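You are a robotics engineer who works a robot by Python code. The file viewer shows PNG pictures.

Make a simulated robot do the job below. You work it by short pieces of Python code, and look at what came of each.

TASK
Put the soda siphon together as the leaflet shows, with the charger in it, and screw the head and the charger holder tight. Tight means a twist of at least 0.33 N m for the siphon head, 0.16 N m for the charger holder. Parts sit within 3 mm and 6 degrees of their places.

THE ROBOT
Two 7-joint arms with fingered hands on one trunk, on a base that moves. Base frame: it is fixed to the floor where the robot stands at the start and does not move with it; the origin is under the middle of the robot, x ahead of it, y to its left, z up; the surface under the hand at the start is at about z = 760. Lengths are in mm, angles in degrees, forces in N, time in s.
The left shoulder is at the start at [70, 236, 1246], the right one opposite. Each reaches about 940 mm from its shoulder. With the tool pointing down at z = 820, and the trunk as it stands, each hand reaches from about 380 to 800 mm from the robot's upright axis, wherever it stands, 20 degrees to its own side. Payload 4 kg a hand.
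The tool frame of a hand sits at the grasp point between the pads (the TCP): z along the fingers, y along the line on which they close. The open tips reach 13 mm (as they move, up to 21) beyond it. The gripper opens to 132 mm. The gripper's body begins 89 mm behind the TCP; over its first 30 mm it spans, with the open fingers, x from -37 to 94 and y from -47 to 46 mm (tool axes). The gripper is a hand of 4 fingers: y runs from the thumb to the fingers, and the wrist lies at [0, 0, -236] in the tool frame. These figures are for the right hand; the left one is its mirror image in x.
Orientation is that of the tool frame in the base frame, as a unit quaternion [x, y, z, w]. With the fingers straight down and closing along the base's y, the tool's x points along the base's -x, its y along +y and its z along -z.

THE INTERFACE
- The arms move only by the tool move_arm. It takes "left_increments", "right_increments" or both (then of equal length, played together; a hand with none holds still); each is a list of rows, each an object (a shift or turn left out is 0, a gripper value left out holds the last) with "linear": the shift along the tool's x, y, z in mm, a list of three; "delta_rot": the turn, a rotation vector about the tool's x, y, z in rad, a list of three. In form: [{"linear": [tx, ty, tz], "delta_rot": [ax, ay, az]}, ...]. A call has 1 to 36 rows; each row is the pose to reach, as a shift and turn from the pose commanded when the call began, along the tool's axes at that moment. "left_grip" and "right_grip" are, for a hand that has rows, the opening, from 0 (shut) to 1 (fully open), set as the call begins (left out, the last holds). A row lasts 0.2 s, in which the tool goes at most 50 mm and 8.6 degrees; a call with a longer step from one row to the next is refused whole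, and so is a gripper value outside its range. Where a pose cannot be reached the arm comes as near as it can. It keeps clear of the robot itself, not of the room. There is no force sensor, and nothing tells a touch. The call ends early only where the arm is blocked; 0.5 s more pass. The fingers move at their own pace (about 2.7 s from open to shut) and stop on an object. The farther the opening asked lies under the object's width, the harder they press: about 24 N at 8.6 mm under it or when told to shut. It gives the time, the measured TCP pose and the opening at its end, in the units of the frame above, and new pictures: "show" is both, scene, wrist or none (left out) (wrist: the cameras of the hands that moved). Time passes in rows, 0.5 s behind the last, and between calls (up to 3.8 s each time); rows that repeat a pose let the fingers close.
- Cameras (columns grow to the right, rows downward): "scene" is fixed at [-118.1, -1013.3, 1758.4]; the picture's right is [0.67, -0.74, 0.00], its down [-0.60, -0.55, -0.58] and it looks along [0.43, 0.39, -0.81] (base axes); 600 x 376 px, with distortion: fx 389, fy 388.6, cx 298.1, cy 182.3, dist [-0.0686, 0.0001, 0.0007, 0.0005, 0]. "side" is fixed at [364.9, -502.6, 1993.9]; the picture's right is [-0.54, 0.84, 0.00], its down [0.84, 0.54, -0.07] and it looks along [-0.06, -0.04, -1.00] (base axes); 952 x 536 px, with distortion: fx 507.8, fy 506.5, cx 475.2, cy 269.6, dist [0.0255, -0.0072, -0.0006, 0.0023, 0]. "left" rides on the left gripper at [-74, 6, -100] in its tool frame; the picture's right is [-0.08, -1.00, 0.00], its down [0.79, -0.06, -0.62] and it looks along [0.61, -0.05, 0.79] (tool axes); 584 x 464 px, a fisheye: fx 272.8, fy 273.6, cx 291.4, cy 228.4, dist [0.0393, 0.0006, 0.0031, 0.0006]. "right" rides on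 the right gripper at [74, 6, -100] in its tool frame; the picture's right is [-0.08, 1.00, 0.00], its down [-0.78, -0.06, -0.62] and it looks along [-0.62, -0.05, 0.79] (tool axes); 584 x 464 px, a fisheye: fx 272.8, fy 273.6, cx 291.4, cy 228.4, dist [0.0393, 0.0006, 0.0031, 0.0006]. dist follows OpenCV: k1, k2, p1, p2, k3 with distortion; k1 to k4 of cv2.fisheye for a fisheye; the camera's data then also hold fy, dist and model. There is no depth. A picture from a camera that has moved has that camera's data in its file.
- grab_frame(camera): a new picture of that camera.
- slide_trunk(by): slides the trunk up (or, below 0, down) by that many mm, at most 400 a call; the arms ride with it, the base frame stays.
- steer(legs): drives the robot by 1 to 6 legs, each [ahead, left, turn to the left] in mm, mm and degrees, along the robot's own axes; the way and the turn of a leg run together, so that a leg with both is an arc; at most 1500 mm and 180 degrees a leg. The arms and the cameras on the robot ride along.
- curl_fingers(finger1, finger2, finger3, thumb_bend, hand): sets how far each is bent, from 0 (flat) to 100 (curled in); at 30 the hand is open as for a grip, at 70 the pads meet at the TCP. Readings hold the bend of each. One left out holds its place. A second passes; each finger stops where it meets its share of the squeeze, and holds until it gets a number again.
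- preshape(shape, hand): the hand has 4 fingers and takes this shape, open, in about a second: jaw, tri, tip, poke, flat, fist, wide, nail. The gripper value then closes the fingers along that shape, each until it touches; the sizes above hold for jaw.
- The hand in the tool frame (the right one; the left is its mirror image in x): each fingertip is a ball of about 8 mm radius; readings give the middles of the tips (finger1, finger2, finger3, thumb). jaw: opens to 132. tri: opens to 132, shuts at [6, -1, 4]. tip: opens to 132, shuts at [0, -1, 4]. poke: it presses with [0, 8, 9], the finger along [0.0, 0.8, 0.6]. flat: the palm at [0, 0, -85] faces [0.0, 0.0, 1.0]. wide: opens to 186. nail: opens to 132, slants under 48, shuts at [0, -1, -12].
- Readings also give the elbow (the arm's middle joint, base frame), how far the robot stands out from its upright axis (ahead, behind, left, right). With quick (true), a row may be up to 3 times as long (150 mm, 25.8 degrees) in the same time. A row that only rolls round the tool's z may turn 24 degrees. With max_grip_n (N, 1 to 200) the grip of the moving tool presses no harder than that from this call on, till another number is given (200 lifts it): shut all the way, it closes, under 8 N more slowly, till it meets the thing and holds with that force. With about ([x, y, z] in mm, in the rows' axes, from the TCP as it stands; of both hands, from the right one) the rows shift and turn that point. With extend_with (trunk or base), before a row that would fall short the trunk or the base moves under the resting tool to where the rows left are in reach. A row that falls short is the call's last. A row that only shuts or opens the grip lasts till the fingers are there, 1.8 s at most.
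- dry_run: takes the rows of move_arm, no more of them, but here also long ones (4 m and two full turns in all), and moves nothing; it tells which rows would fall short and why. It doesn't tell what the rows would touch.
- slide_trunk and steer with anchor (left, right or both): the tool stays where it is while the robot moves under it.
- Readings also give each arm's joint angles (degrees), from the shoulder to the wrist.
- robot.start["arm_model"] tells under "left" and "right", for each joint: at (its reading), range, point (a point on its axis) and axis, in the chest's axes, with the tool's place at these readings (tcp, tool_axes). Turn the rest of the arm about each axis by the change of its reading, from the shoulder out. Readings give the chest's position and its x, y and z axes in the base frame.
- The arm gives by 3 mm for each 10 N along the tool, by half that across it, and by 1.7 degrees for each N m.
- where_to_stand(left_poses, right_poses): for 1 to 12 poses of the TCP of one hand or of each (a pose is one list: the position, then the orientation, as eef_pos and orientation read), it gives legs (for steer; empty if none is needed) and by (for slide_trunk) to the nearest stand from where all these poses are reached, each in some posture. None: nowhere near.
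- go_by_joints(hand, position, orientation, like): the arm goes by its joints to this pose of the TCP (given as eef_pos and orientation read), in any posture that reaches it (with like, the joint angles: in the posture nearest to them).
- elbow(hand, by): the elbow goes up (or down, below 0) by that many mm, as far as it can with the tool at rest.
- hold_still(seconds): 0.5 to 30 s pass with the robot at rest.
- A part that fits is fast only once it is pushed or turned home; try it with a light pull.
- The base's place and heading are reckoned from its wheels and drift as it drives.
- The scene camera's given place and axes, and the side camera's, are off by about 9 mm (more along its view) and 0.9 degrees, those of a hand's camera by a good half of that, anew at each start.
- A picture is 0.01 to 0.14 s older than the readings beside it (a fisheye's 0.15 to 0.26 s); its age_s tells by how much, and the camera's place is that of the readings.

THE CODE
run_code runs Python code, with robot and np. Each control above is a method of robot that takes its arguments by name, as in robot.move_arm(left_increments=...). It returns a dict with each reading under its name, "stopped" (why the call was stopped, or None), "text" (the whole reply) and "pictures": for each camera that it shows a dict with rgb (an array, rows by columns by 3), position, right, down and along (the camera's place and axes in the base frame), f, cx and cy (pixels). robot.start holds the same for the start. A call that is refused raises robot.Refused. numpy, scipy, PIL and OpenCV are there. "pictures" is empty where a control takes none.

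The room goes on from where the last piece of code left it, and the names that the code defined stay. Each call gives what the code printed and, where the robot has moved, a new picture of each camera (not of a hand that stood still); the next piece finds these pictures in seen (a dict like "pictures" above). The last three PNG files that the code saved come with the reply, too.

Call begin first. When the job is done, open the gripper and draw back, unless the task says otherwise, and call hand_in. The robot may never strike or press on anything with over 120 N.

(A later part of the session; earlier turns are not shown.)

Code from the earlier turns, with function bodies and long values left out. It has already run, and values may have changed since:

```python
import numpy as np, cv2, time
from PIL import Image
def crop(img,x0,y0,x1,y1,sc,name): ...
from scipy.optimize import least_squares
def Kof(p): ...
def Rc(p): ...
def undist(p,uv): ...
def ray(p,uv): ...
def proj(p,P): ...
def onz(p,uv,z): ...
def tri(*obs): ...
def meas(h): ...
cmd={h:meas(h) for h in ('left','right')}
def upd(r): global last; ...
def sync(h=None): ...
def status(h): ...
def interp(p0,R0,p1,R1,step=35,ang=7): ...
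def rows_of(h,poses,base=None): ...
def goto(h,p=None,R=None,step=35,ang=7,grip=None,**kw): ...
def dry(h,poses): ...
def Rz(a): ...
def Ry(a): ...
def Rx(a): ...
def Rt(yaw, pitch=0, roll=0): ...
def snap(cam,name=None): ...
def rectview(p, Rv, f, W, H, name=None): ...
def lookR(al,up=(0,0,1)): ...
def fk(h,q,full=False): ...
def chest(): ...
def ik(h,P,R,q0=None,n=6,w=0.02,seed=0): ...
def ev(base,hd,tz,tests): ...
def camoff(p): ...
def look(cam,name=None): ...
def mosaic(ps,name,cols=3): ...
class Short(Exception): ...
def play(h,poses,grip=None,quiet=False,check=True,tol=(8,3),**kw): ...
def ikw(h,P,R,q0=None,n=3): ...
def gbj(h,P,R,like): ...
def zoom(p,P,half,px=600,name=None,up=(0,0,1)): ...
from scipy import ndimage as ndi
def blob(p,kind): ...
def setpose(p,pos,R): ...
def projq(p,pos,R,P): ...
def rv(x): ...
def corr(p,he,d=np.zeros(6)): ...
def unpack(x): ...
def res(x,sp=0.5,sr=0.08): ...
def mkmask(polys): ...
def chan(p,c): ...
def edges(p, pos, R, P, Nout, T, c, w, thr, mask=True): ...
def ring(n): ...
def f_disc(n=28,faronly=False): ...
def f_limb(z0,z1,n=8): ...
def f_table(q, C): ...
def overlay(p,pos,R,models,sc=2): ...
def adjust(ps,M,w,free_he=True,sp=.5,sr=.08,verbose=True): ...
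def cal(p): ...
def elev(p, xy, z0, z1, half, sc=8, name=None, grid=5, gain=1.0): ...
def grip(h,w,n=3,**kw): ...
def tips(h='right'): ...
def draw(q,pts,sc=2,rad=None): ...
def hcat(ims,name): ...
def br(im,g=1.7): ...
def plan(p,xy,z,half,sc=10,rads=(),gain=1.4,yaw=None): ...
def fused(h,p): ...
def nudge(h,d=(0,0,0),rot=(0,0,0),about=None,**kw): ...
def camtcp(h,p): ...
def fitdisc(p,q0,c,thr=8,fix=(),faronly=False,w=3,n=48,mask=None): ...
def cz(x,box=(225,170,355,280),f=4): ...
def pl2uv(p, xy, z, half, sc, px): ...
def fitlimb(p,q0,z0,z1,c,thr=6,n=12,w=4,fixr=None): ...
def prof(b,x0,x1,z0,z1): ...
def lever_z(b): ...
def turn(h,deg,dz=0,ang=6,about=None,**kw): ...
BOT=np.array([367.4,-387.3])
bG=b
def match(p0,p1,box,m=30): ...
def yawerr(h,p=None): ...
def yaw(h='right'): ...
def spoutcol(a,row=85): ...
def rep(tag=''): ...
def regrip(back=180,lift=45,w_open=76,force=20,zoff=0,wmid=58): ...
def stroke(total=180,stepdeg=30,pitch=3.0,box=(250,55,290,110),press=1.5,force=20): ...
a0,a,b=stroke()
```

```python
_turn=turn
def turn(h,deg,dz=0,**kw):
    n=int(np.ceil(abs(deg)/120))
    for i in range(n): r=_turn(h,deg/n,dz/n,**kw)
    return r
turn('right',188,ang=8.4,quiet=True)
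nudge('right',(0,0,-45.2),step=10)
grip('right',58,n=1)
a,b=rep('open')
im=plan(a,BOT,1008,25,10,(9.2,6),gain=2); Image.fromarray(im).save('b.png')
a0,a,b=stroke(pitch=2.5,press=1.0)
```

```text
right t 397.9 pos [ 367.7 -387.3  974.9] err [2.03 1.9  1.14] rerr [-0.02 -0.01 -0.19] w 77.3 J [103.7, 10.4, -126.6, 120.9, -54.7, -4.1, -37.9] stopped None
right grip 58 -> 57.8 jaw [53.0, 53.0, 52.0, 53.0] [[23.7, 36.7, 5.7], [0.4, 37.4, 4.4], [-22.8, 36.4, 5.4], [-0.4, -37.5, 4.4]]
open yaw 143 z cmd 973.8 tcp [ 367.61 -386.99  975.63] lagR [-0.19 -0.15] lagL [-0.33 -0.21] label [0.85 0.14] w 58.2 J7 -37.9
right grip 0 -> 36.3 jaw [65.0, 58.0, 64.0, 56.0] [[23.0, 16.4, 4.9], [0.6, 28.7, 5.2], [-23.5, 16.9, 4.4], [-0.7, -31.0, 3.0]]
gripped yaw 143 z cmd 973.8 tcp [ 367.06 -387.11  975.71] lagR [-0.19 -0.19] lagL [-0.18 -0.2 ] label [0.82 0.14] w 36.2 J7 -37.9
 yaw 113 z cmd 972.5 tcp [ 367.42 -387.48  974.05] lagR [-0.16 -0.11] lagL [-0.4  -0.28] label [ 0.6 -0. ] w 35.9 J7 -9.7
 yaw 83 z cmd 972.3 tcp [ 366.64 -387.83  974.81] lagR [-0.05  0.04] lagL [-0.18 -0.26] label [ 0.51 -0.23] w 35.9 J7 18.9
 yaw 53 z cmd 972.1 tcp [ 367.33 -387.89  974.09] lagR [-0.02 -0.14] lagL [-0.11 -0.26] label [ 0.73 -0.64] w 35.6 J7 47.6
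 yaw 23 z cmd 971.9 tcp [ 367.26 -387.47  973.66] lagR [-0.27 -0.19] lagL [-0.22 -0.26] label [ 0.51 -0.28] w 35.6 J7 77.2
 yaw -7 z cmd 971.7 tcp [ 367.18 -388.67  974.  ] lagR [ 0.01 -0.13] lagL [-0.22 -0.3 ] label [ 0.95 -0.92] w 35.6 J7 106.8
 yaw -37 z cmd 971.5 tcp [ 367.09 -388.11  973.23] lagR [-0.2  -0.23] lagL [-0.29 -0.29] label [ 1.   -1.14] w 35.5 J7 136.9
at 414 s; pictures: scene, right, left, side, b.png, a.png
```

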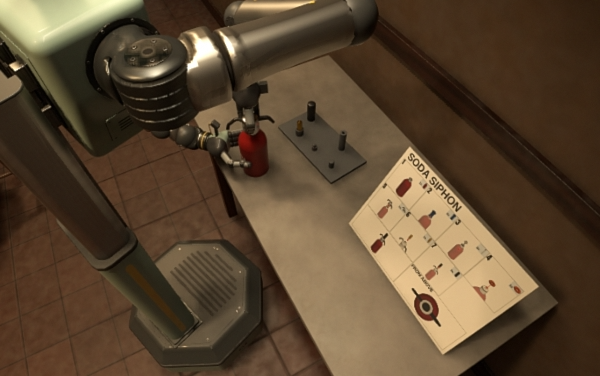

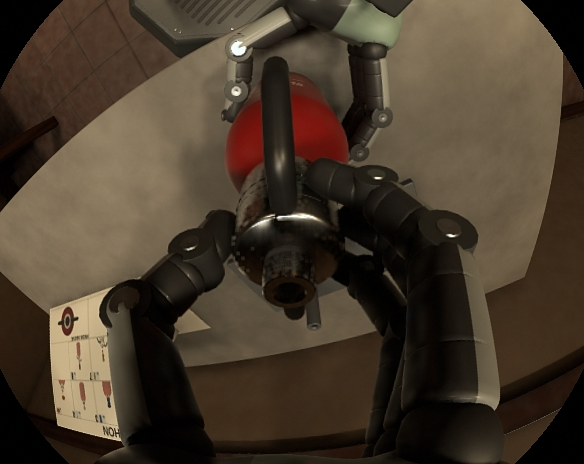

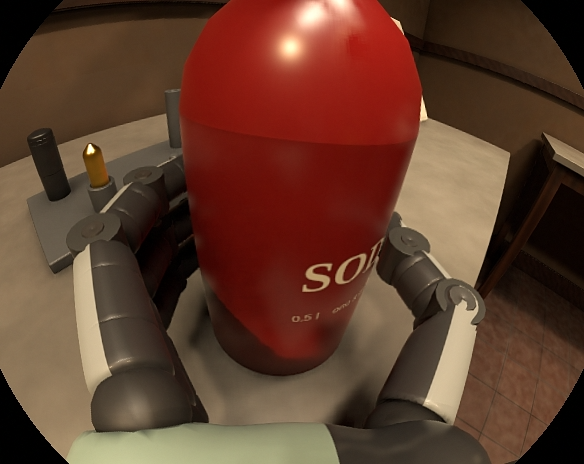

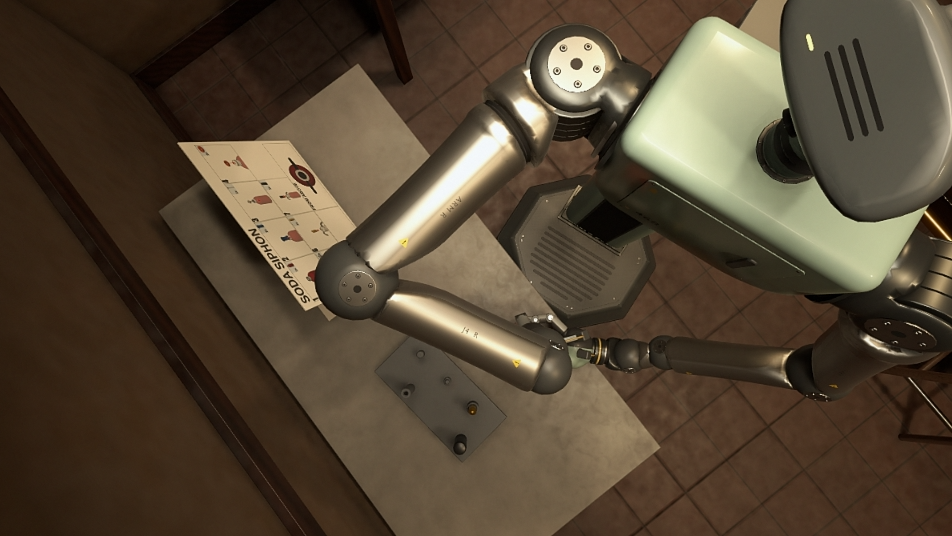

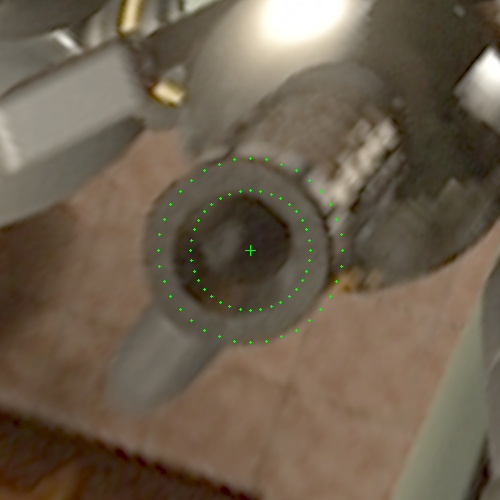

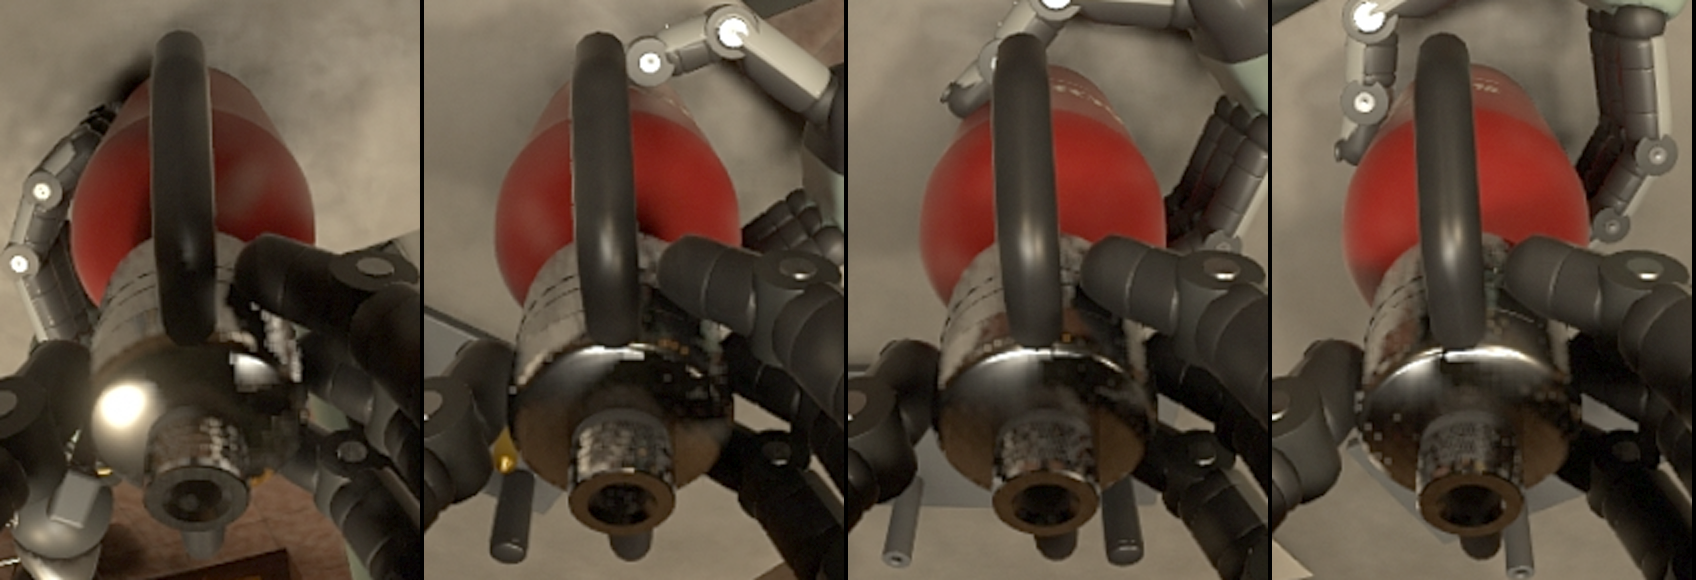

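```python
regrip(back=183,zoff=-1.0)
a0,a,b=stroke(pitch=3,press=0.8)
```

```text
right grip 76 -> 77.0 jaw [47.0, 47.0, 47.0, 47.0] [[23.3, 46.4, 4.0], [0.1, 45.8, 4.5], [-23.4, 46.1, 5.2], [0.6, -49.0, 3.2]]
right grip 58 -> 58.1 jaw [52.0, 53.0, 53.0, 52.0] [[23.1, 36.5, 4.6], [0.6, 37.8, 4.7], [-22.9, 36.9, 5.1], [0.0, -38.5, 3.5]]
right grip 0 -> 35.7 jaw [64.0, 57.0, 64.0, 57.0] [[22.9, 17.9, 5.1], [0.2, 29.3, 4.8], [-23.6, 17.0, 5.4], [-0.7, -30.8, 3.0]]
gripped yaw 146 z cmd 972.5 tcp [ 367.46 -386.18  973.77] lagR [0.03 0.01] lagL [-0.11 -0.21] label [0.91 0.02] w 35.0 J7 -41.1
 yaw 116 z cmd 971.5 tcp [ 367.1  -386.62  973.28] lagR [-0.01  0.06] lagL [-0.22 -0.28] label [ 0.74 -0.05] w 35.1 J7 -12.6
 yaw 86 z cmd 971.2 tcp [ 367.52 -387.36  973.02] lagR [-0.05 -0.15] lagL [-0.11 -0.27] label [ 0.81 -0.06] w 34.8 J7 16.1
 yaw 56 z cmd 971.0 tcp [ 367.3  -387.33  972.73] lagR [-0.2 -0.3] lagL [-0.29 -0.22] label [ 0.98 -0.26] w 34.7 J7 45.6
 yaw 26 z cmd 970.7 tcp [ 367.31 -387.91  972.9 ] lagR [0.13 0.18] lagL [-0.11 -0.2 ] label [1.14 0.  ] w 35.2 J7 74.4
 yaw -4 z cmd 970.5 tcp [ 367.4  -388.14  972.7 ] lagR [-0.13 -0.17] lagL [-0.22 -0.24] label [ 1.03 -0.27] w 35.2 J7 104.0
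 yaw -34 z cmd 970.2 tcp [ 367.28 -388.62  972.03] lagR [-0.19 -0.18] lagL [-0.47 -0.23] label [ 1.06 -0.11] w 35.2 J7 133.7
at 441 s; pictures: scene, right, left, side, a.png
```

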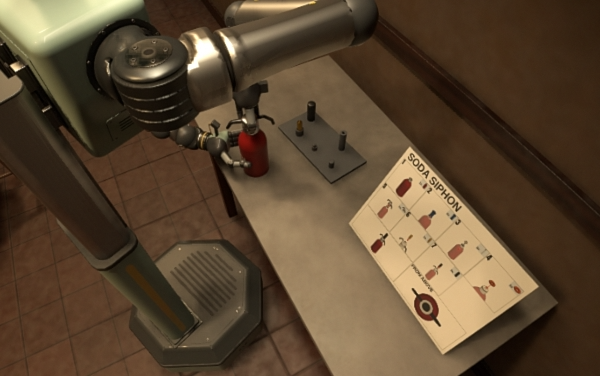

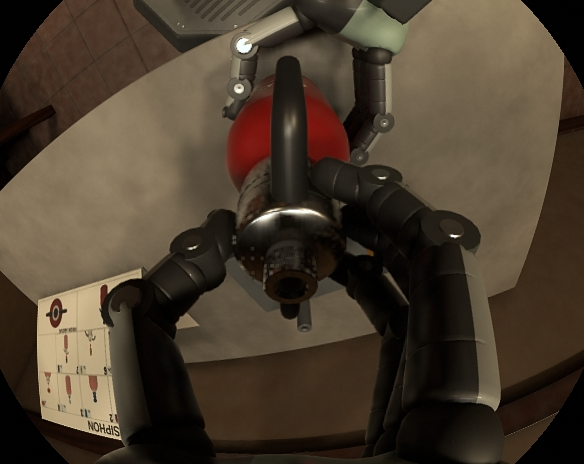

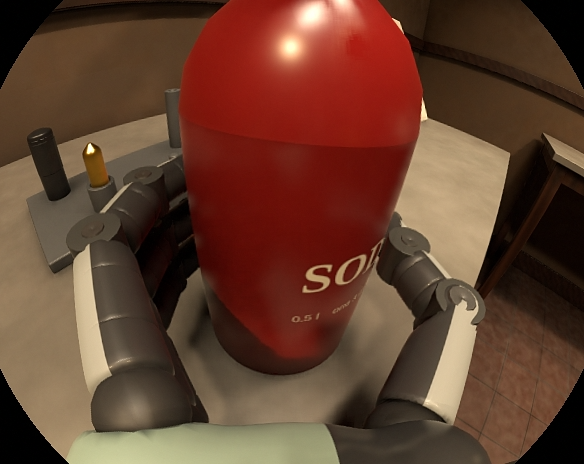

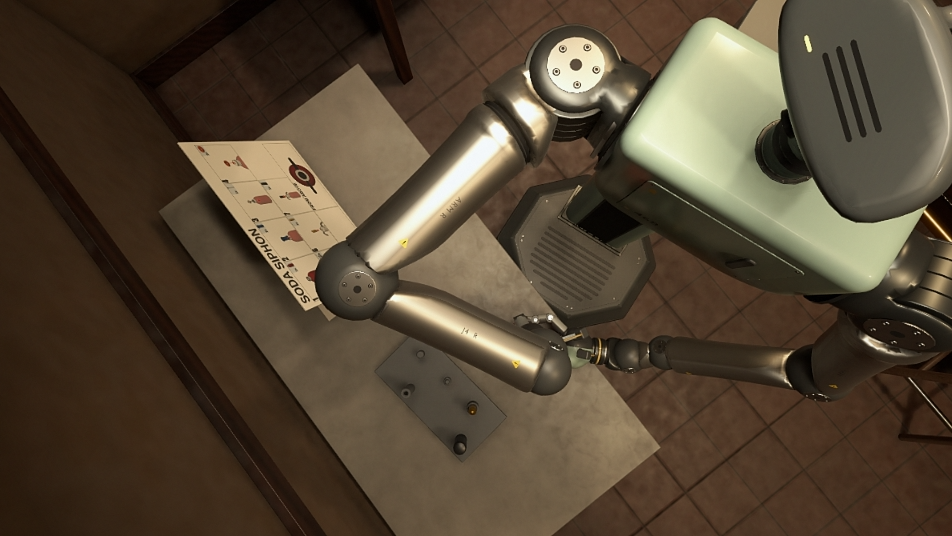

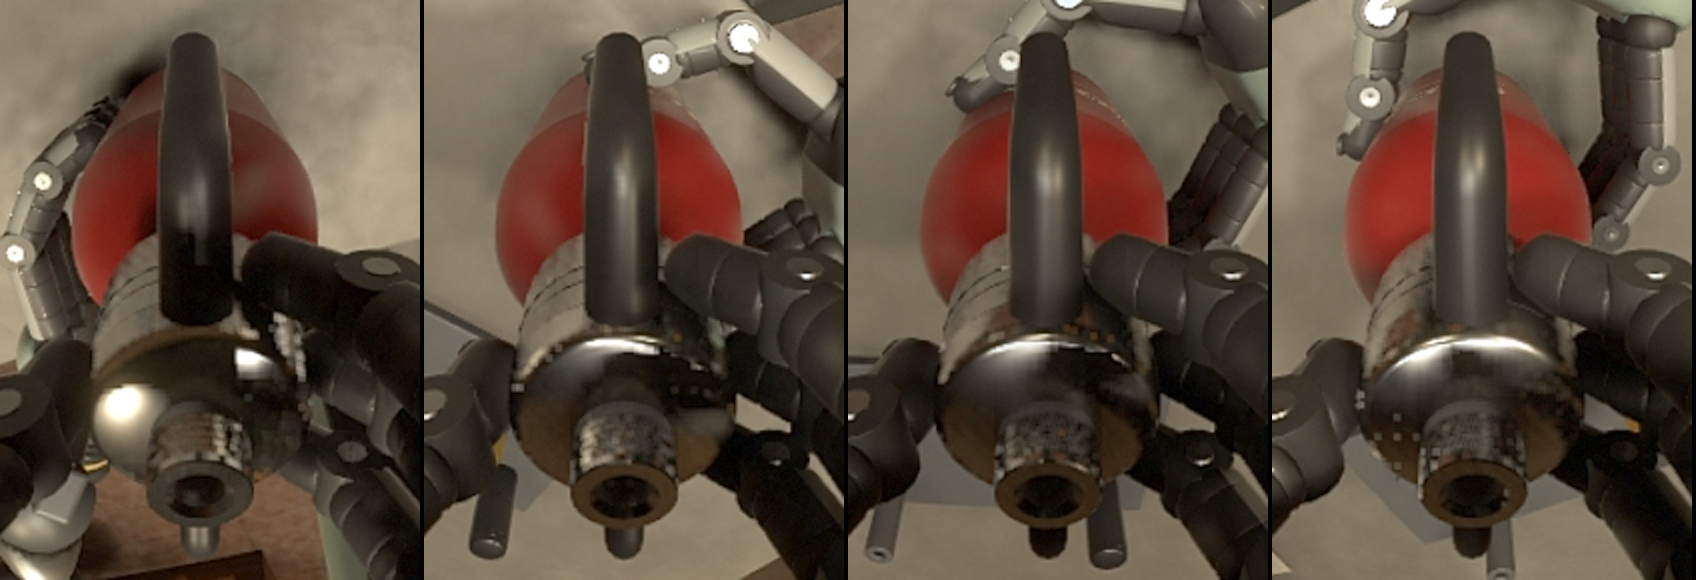

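```python
regrip(back=180,zoff=-1.5)
a0,a,b=stroke(stepdeg=20,pitch=3,press=0.6)
```

```text
right grip 76 -> 77.5 jaw [47.0, 46.0, 47.0, 47.0] [[24.0, 45.7, 5.0], [0.7, 46.8, 6.1], [-23.0, 45.6, 5.2], [-0.1, -49.2, 3.5]]
right grip 58 -> 56.4 jaw [53.0, 53.0, 53.0, 53.0] [[23.1, 36.4, 5.0], [0.2, 35.4, 5.3], [-22.3, 36.1, 4.3], [0.6, -37.8, 4.6]]
right grip 0 -> 36.1 jaw [65.0, 58.0, 65.0, 56.0] [[22.8, 16.5, 5.4], [0.4, 28.4, 5.2], [-23.0, 16.6, 5.1], [-0.1, -31.1, 2.8]]
gripped yaw 146 z cmd 970.7 tcp [ 366.63 -388.46  971.97] lagR [-0.08 -0.13] lagL [-0.22 -0.18] label [1.07 0.05] w 36.0 J7 -41.3
 yaw 126 z cmd 969.9 tcp [ 366.64 -388.59  971.78] lagR [-0.   -0.01] lagL [-0.33 -0.32] label [ 0.83 -0.04] w 35.6 J7 -22.6
 yaw 106 z cmd 969.8 tcp [ 366.78 -386.97  972.73] lagR [-0.22 -0.33] lagL [-0.4  -0.31] label [ 0.79 -0.18] w 35.6 J7 -2.9
 yaw 86 z cmd 969.6 tcp [ 366.87 -387.29  971.4 ] lagR [0.11 0.07] lagL [-0.22 -0.31] label [ 0.8  -0.42] w 35.6 J7 15.7
 yaw 66 z cmd 969.4 tcp [ 367.2  -387.55  971.42] lagR [ 0.02 -0.07] lagL [-0.29 -0.29] label [ 1.11 -0.67] w 35.6 J7 35.0
 yaw 46 z cmd 969.3 tcp [ 366.8 -387.   970.7] lagR [ 0.05 -0.03] lagL [-0.33 -0.28] label [ 1.2  -0.58] w 35.6 J7 54.6
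 yaw 26 z cmd 969.1 tcp [ 367.82 -387.38  971.47] lagR [-0.23 -0.27] lagL [-0.33 -0.29] label [ 1.18 -0.92] w 35.5 J7 74.0
 yaw 6 z cmd 968.9 tcp [ 367.41 -387.33  971.17] lagR [-0.27 -0.28] lagL [-0.4  -0.19] label [ 1.41 -0.62] w 35.5 J7 93.7
 yaw -14 z cmd 968.8 tcp [ 367.64 -387.11  971.41] lagR [-0.01 -0.04] lagL [-0.58 -0.2 ] label [ 1.5  -0.54] w 35.5 J7 113.6
 yaw -34 z cmd 968.6 tcp [ 366.83 -386.95  970.98] lagR [ 0.18 -0.02] lagL [-0.45 -0.21] label [ 1.37 -0.18] w 35.2 J7 133.2
at 470 s; pictures: scene, left, side, a.png
```

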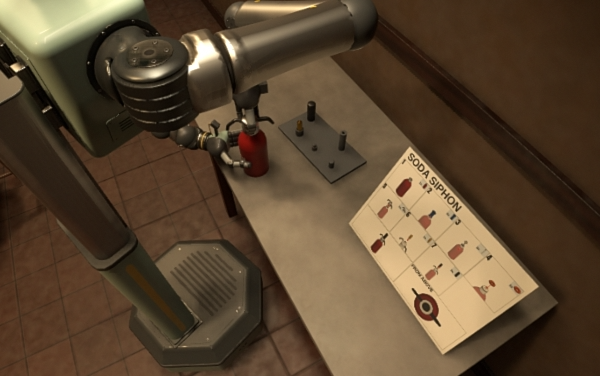

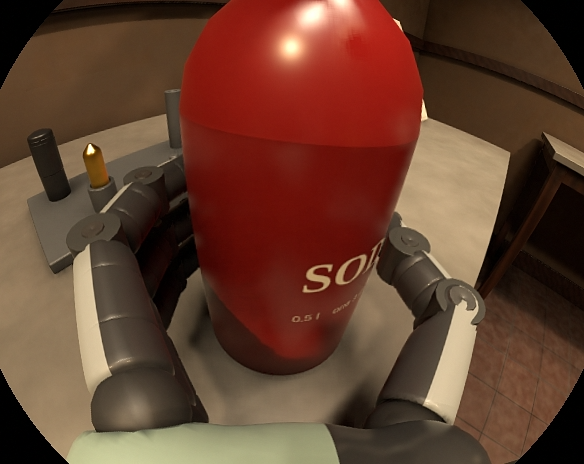

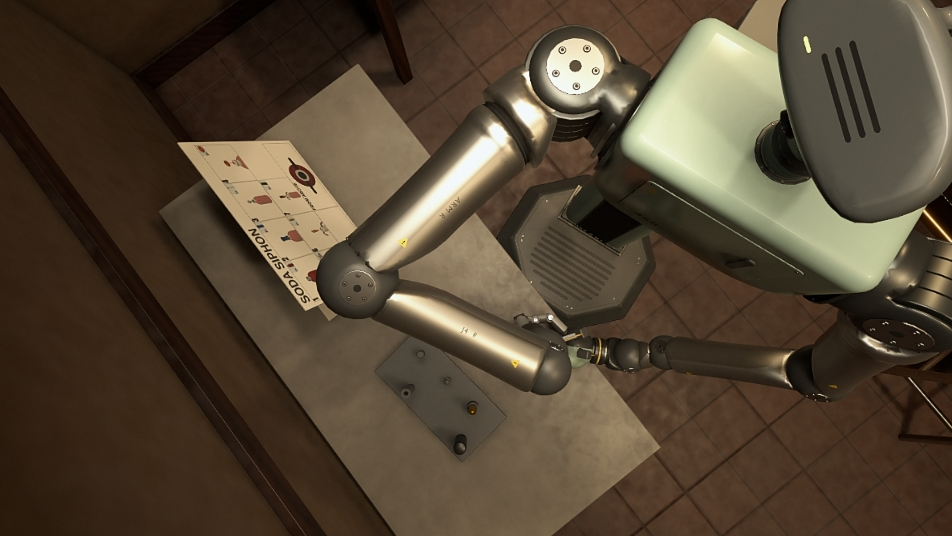

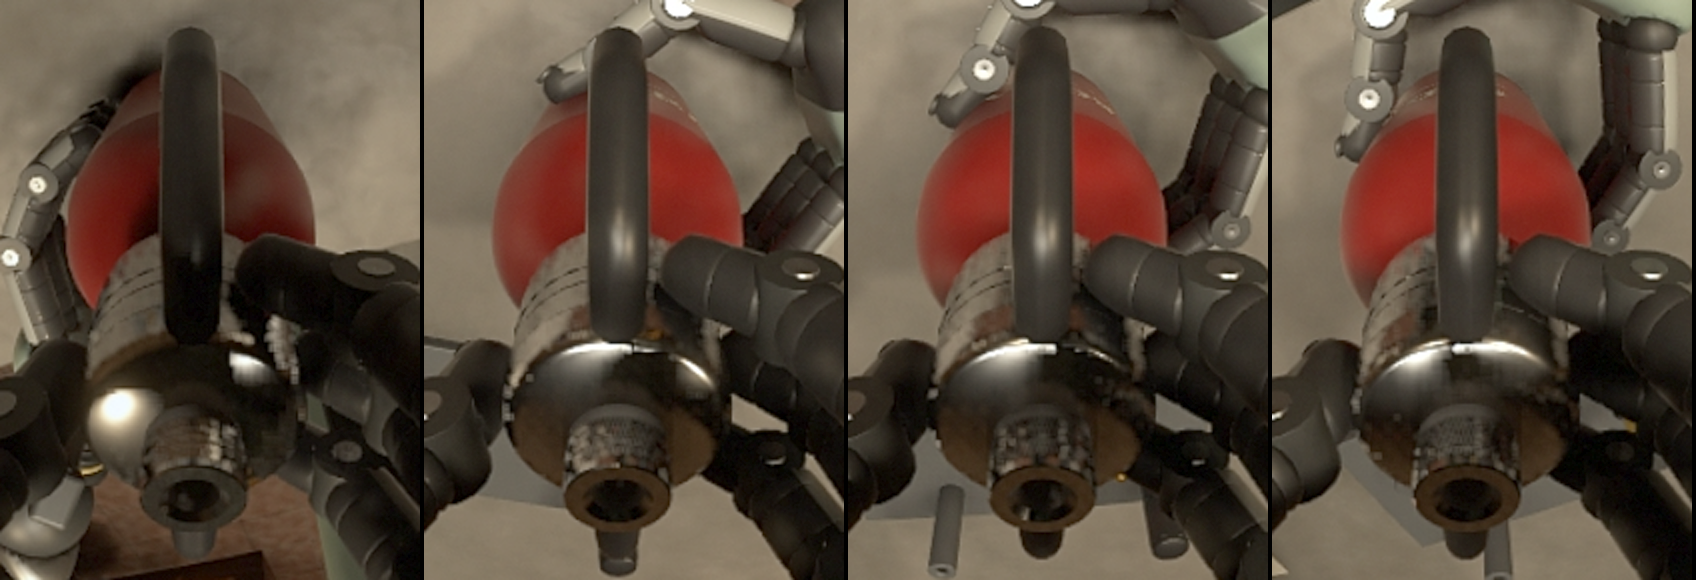

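```python
def armcol(a):
    # column of the near arm (spout or lever) where it crosses the red bottle
    im=a['rgb'][120:135].astype(float).mean(0); red=im[:,0]-im[:,1]; m=red[235:335]<0.45*np.percentile(red[240:330],85)
    l,n=ndi.label(m); c=[(abs(np.sum(l==i)-30),np.nonzero(l==i)[0].mean()+235) for i in range(1,n+1)]
    return min(c)[1] if c else np.nan
def stroke(total=180,stepdeg=30,pitch=3.0,press=1.5,force=20):
    grip('right',0,n=6,max_grip_n=force)
    a0,b0=rep('gripped'); ims=[cz(a0,(190,40,400,330),2)]; c0=armcol(a0)
    nudge('right',(0,0,-press),step=1,quiet=True)
    for i in range(int(total/stepdeg)):
        turn('right',-stepdeg,-pitch*stepdeg/360,quiet=True); a,b=rep(); ims.append(cz(a,(190,40,400,330),2))
        lab=match(bG,b,(300,260,350,298)); print('   arm col',armcol(a)-c0)
        if yawerr('right',a).mean()>0.45 or abs(lab[0])>4 or abs(armcol(a)-c0)>6: print('RESISTANCE'); break
    hcat([ims[0]]+ims[1:][-3:],'a.png'); return a0,a,b
regrip(back=180,zoff=-1.5)
a0,a,b=stroke(stepdeg=20,pitch=3,press=0.6)
```

```text
right grip 76 -> 76.7 jaw [47.0, 47.0, 47.0, 47.0] [[22.3, 46.8, 5.1], [0.5, 46.8, 5.2], [-23.4, 46.0, 5.3], [0.2, -48.4, 4.0]]
right grip 58 -> 57.1 jaw [53.0, 53.0, 53.0, 53.0] [[23.4, 36.5, 5.3], [-0.4, 35.9, 4.8], [-23.2, 36.2, 4.4], [0.4, -37.5, 4.1]]
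right grip 0 -> 35.8 jaw [64.0, 58.0, 65.0, 56.0] [[22.8, 17.3, 4.7], [0.4, 29.1, 4.9], [-23.3, 16.6, 5.0], [0.1, -31.0, 2.7]]
gripped yaw 146 z cmd 969.1 tcp [ 366.8  -388.09  971.11] lagR [ 0.03 -0.14] lagL [-0.29 -0.19] label [1.21 0.09] w 35.8 J7 -40.8
 yaw 126 z cmd 968.3 tcp [ 366.94 -387.44  970.43] lagR [ 0.   -0.15] lagL [-0.22 -0.2 ] label [ 1.09 -0.02] w 35.8 J7 -22.1
   arm col -0.5
 yaw 106 z cmd 968.2 tcp [ 366.88 -387.26  969.85] lagR [-0.31 -0.34] lagL [-0.33 -0.19] label [ 1.06 -0.15] w 35.8 J7 -2.7
   arm col -0.5
 yaw 86 z cmd 968.0 tcp [ 367.05 -386.93  969.64] lagR [-0.13 -0.11] lagL [-0.4  -0.18] label [ 1.08 -0.25] w 35.8 J7 16.0
   arm col -7.0
RESISTANCE
at 490 s; pictures: scene, right, left, side, a.png
```

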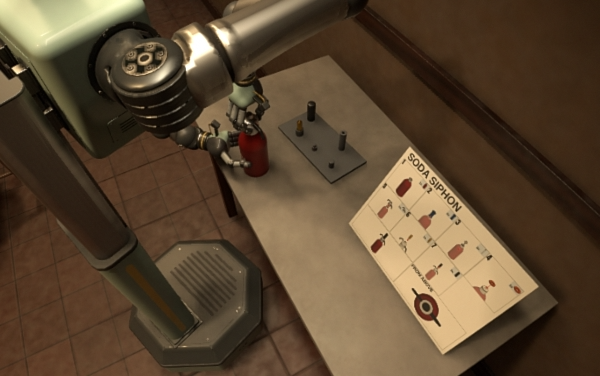

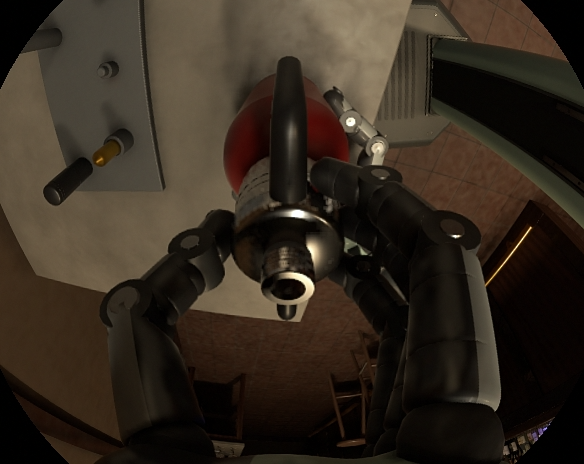

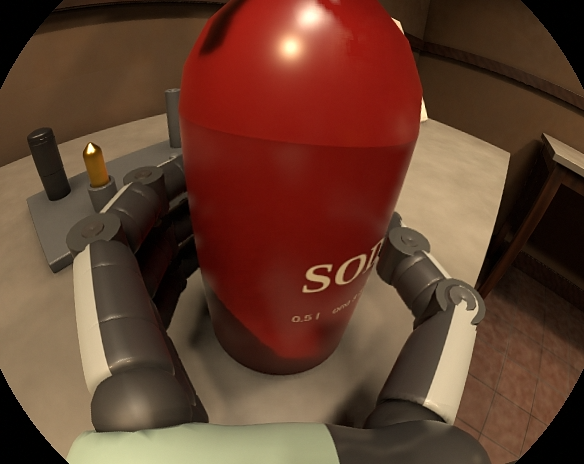

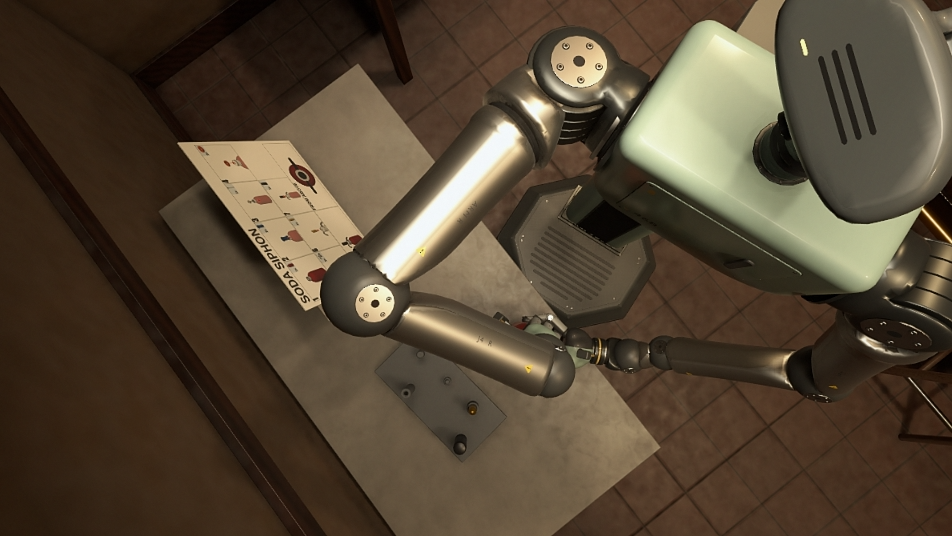

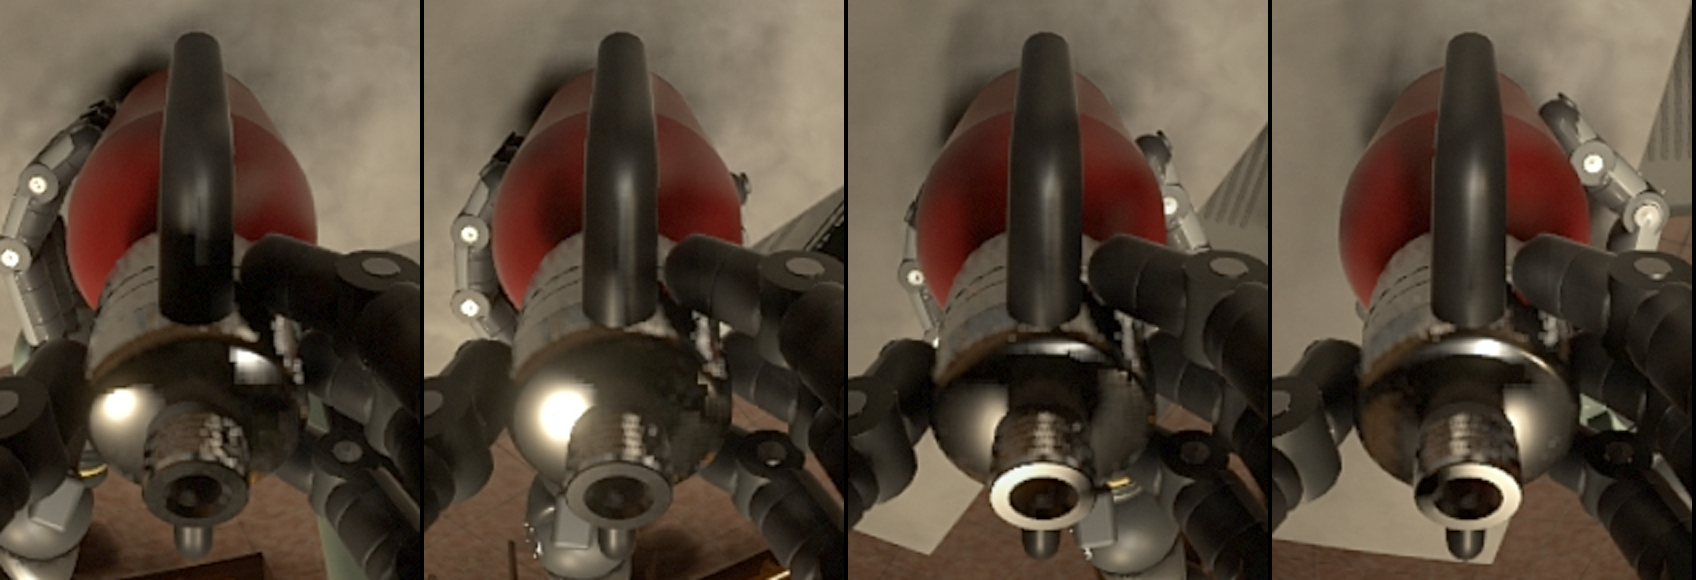

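```python
def tipcol(a):
    v=a['rgb'][62:70].astype(float).mean(0).sum(1); w=ndi.uniform_filter1d(v,19); return 215+int(np.argmin(w[215:330]))
def cont(total,stepdeg=20,pitch=3.,lagmax=.45):
    ims=[]
    for i in range(int(round(total/stepdeg))):
        turn('right',-stepdeg,-pitch*stepdeg/360,quiet=True,ang=min(6,stepdeg/2)); a,b=rep(); ims.append(cz(a,(190,40,400,330),2))
        lab=match(bG,b,(300,260,350,298)); print('   tip col',tipcol(a))
        if yawerr('right',a).mean()>lagmax or abs(lab[0])>4: print('RESISTANCE'); break
    hcat(ims[-4:],'a.png'); return a,b
a,b=cont(120)
```

```text
yaw 66 z cmd 967.8 tcp [ 367.68 -387.21  969.39] lagR [0.02 0.03] lagL [-0.33 -0.19] label [ 1.17 -0.18] w 35.8 J7 35.3
   tip col 290
 yaw 46 z cmd 967.7 tcp [ 367.93 -386.76  970.54] lagR [-0.1  -0.26] lagL [-0.33 -0.16] label [ 1.23 -0.32] w 35.8 J7 54.5
   tip col 291
 yaw 26 z cmd 967.5 tcp [ 367.45 -387.11  968.82] lagR [0.13 0.09] lagL [-0.33 -0.23] label [ 1.18 -0.35] w 35.8 J7 73.4
   tip col 290
 yaw 6 z cmd 967.3 tcp [ 367.   -387.43  969.33] lagR [0.2  0.12] lagL [-0.29 -0.17] label [ 1.02 -0.4 ] w 35.9 J7 92.8
   tip col 289
 yaw -14 z cmd 967.2 tcp [ 367.45 -387.82  969.3 ] lagR [0.33 0.27] lagL [-0.4  -0.55] label [ 0.88 -0.52] w 36.0 J7 112.5
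   tip col 285
 yaw -34 z cmd 967.0 tcp [ 366.96 -388.15  969.47] lagR [0.54 0.35] lagL [-0.51 -0.54] label [ 0.28 -1.33] w 35.3 J7 132.9
   tip col 253
at 500 s; pictures: scene, right, left, side, a.png
```

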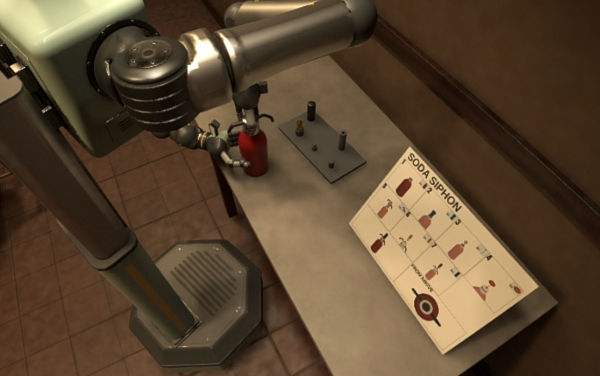

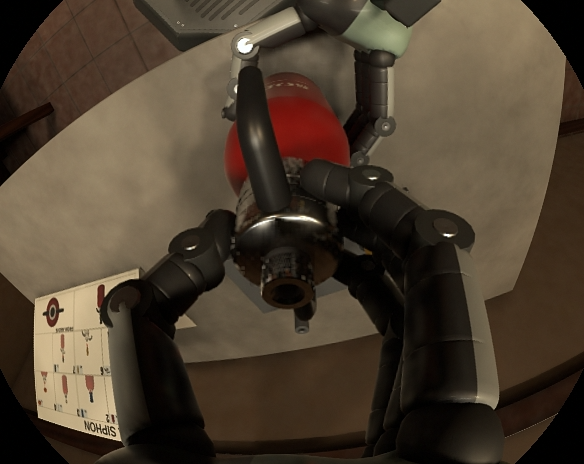

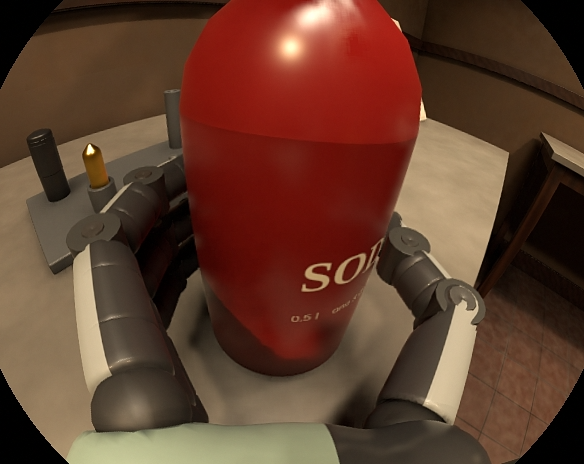

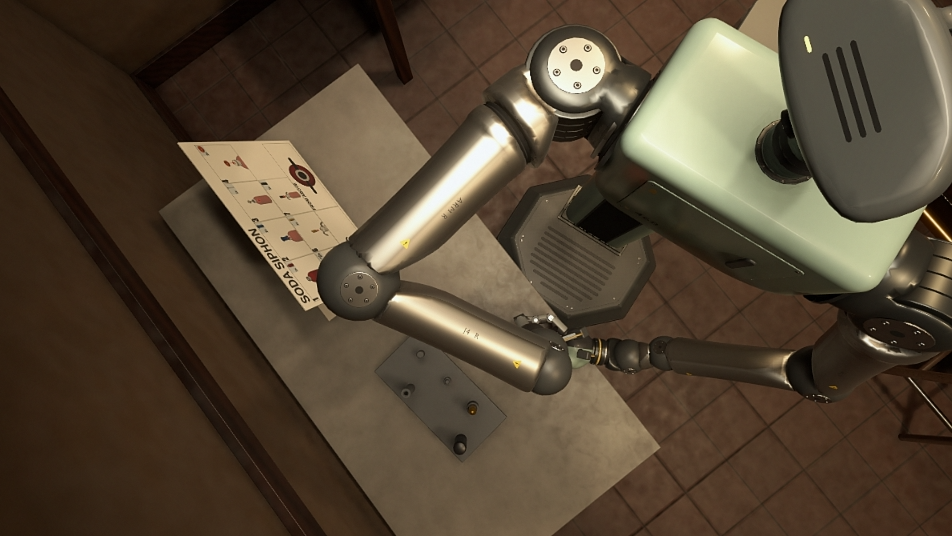

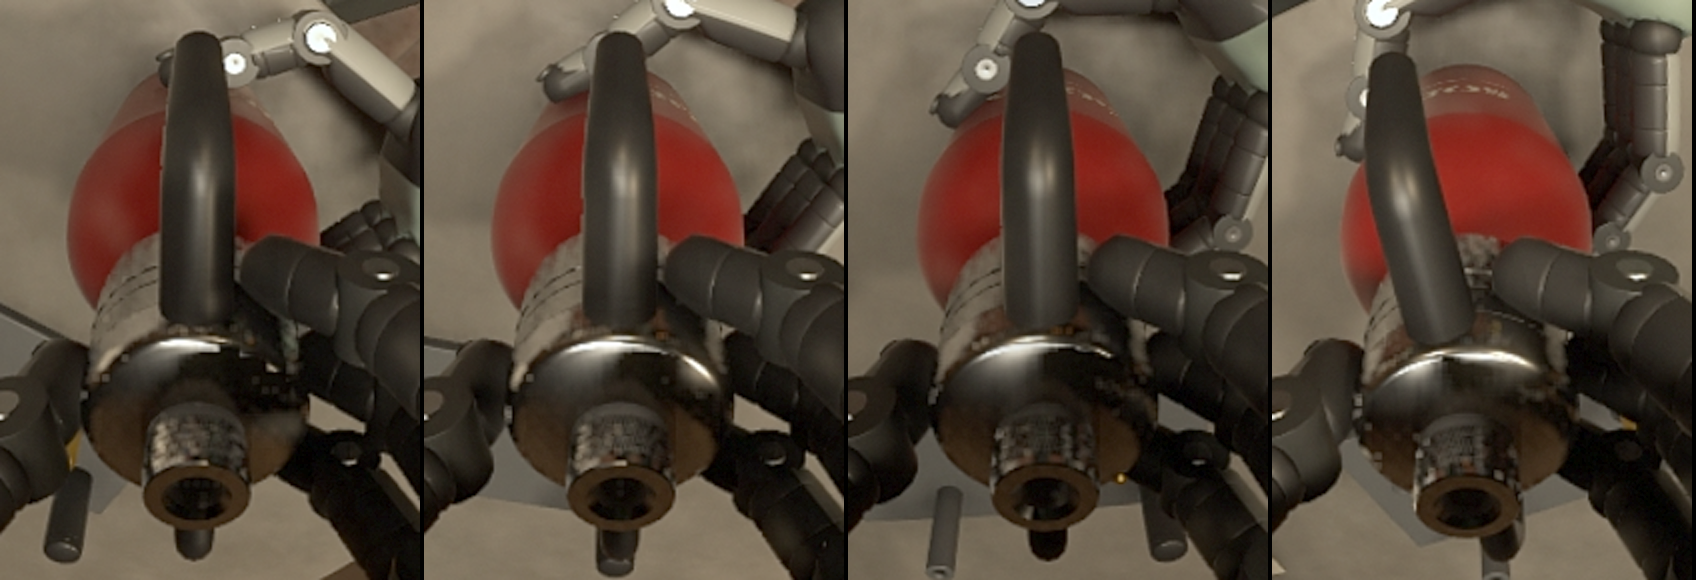

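```python
def relpose(p0,p1,mask_polys=None,zplane=759.):
    # camera motion between two nearby right-camera pictures from static features; returns rotation (deg, base axes) and shift
    g0=cv2.cvtColor(p0['rgb'],cv2.COLOR_RGB2GRAY); g1=cv2.cvtColor(p1['rgb'],cv2.COLOR_RGB2GRAY)
    cl=cv2.createCLAHE(2.,(6,6)); g0=cl.apply(g0); g1=cl.apply(g1)
    m=~mkmask(mask_polys or [[(90,300),(160,215),(200,200),(200,30),(400,30),(420,150),(500,200),(545,175),(572,265),(555,345),(510,464),(110,464)]])
    pts=cv2.goodFeaturesToTrack(g0,300,.01,6,mask=m.astype(np.uint8)*255,blockSize=5)
    p1_,st,er=cv2.calcOpticalFlowPyrLK(g0,g1,pts,None,winSize=(19,19),maxLevel=2); pb,st2,_=cv2.calcOpticalFlowPyrLK(g1,g0,p1_,None,winSize=(19,19),maxLevel=2)
    ok=(st[:,0]==1)&(np.linalg.norm((pb-pts)[:,0],axis=1)<.15); u0=pts[ok,0]; u1=p1_[ok,0]
    q=cal(p0); o,d=ray(q,u0); R=Rc(q)
    t=np.where(d[:,2]<-.05,(zplane-o[2])/np.minimum(d[:,2],-.05),3000); X=o+d*t[:,None]
    n_=X[:,0]*.944-X[:,1]*.33; l_=X[:,0]*.33+X[:,1]*.944
    on=(n_>371)&(n_<991)&(l_<157)&(l_>-1020)
    t=np.where(on,t,np.where(n_>=991,np.minimum((1050-(o[0]*.944-o[1]*.33))/np.maximum(d[:,0]*.944-d[:,1]*.33,.05),3000),np.minimum(np.where(d[:,2]<-.05,-o[2]/np.minimum(d[:,2],-.05),3000),3000))); X=o+d*t[:,None]
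    f=lambda x: np.r_[(projq(q,o+x[3:],rv(x[:3])@R,X)-u1).ravel(),x[3:]*.1]
    r=least_squares(f,np.zeros(6),loss='cauchy',f_scale=.2)
    return r.x,int(ok.sum()),round(float(np.median(abs(r.fun))),2)
aL,bL=a,b
grip('right',76,n=2)
aU,bU=rep('released')
print(relpose(aL,aU))
```

```text
right grip 76 -> 77.7 jaw [47.0, 47.0, 47.0, 46.0] [[23.2, 47.3, 5.2], [-0.2, 47.2, 5.6], [-23.0, 46.1, 5.8], [0.1, -48.8, 3.7]]
released yaw -34 z cmd 967.0 tcp [ 367.21 -387.18  967.8 ] lagR [-0.08 -0.11] lagL [0.14 0.11] label [1.44 0.02] w 77.3 J7 133.4
(array([ 0.05,  0.08, -0.56,  2.22,  0.82, -0.52]), 83, 0.18)
at 502 s; pictures: scene, right, left, side
```

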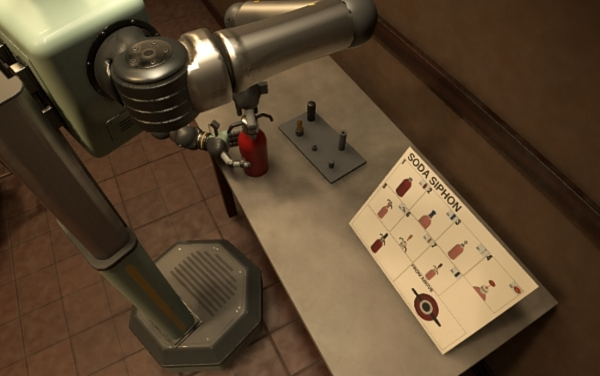

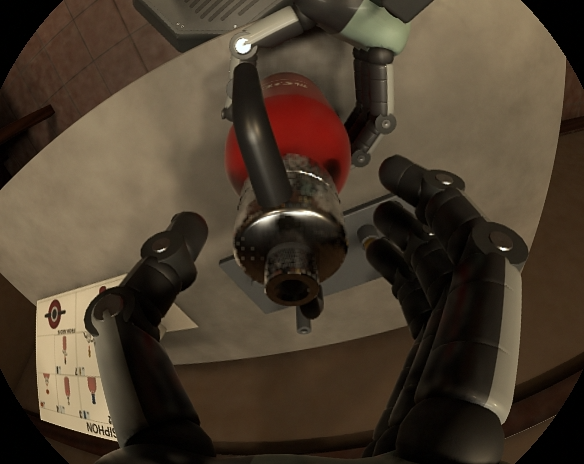

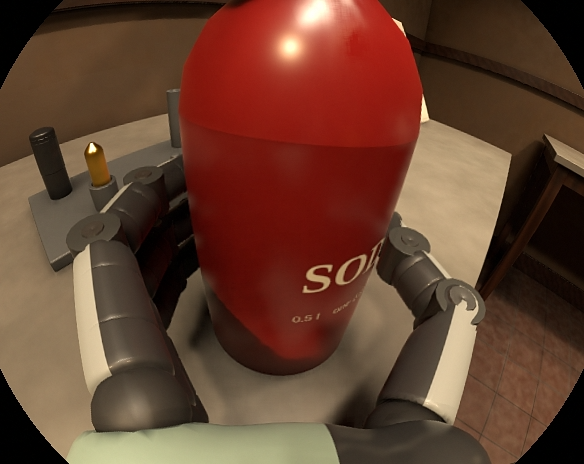

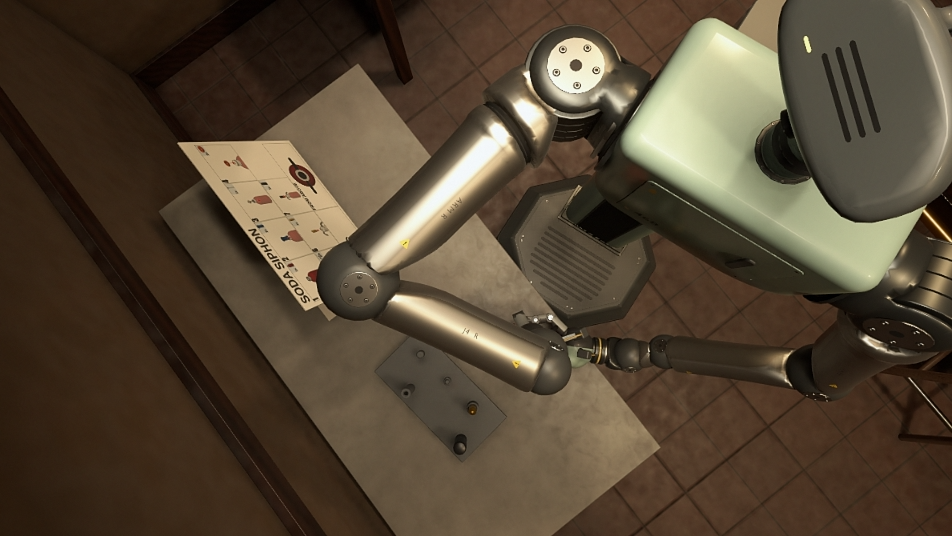

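```python
P=cmd['right'][0].copy()
nudge('right',(0,0,45),step=12,quiet=True)
turn('right',196,ang=8.4,quiet=True)
goto('right',P+[0,0,1.0],step=10)
grip('right',58,n=1)
aF,bF=rep('free')
grip('right',0,n=6,max_grip_n=200)
a0,b0=rep('gripped'); print(tipcol(a0))
a,b=cont(20,5,lagmax=.8)
```

```text
right t 510.6 pos [ 366.6 -387.5  969.8] err [0.93 1.7  1.79] rerr [ 0.09 -0.09 -0.41] w 77.3 J [104.4, 9.4, -128.0, 121.1, -53.2, -4.5, -56.0] stopped None
right grip 58 -> 57.0 jaw [53.0, 53.0, 53.0, 53.0] [[23.0, 36.9, 5.3], [0.1, 37.7, 4.4], [-23.6, 36.9, 4.5], [-0.2, -37.5, 3.2]]
free yaw 162 z cmd 968.0 tcp [ 366.14 -388.    969.76] lagR [-0.41 -0.36] lagL [0.14 0.12] label [ 1.27 -0.16] w 57.7 J7 -56.0
right grip 0 -> 34.4 jaw [64.0, 58.0, 66.0, 56.0] [[22.6, 18.3, 5.1], [0.3, 28.4, 5.1], [-23.2, 14.9, 5.3], [0.0, -32.1, 3.4]]
gripped yaw 162 z cmd 968.0 tcp [ 365.97 -388.2   969.54] lagR [-0.3  -0.26] lagL [0.   0.11] label [ 1.25 -0.15] w 34.3 J7 -56.0
288
 yaw 157 z cmd 968.0 tcp [ 366.02 -388.38  970.09] lagR [0.63 0.41] lagL [-0.4  -0.53] label [ 0.09 -0.26] w 33.7 J7 -52.0
   tip col 281
 yaw 152 z cmd 967.9 tcp [ 365.81 -387.58  969.47] lagR [0.93 0.82] lagL [-0.69 -0.77] label [-0.5 -0.1] w 33.7 J7 -47.6
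   tip col 276
RESISTANCE
at 518 s; pictures: scene, right, side, a.png
```

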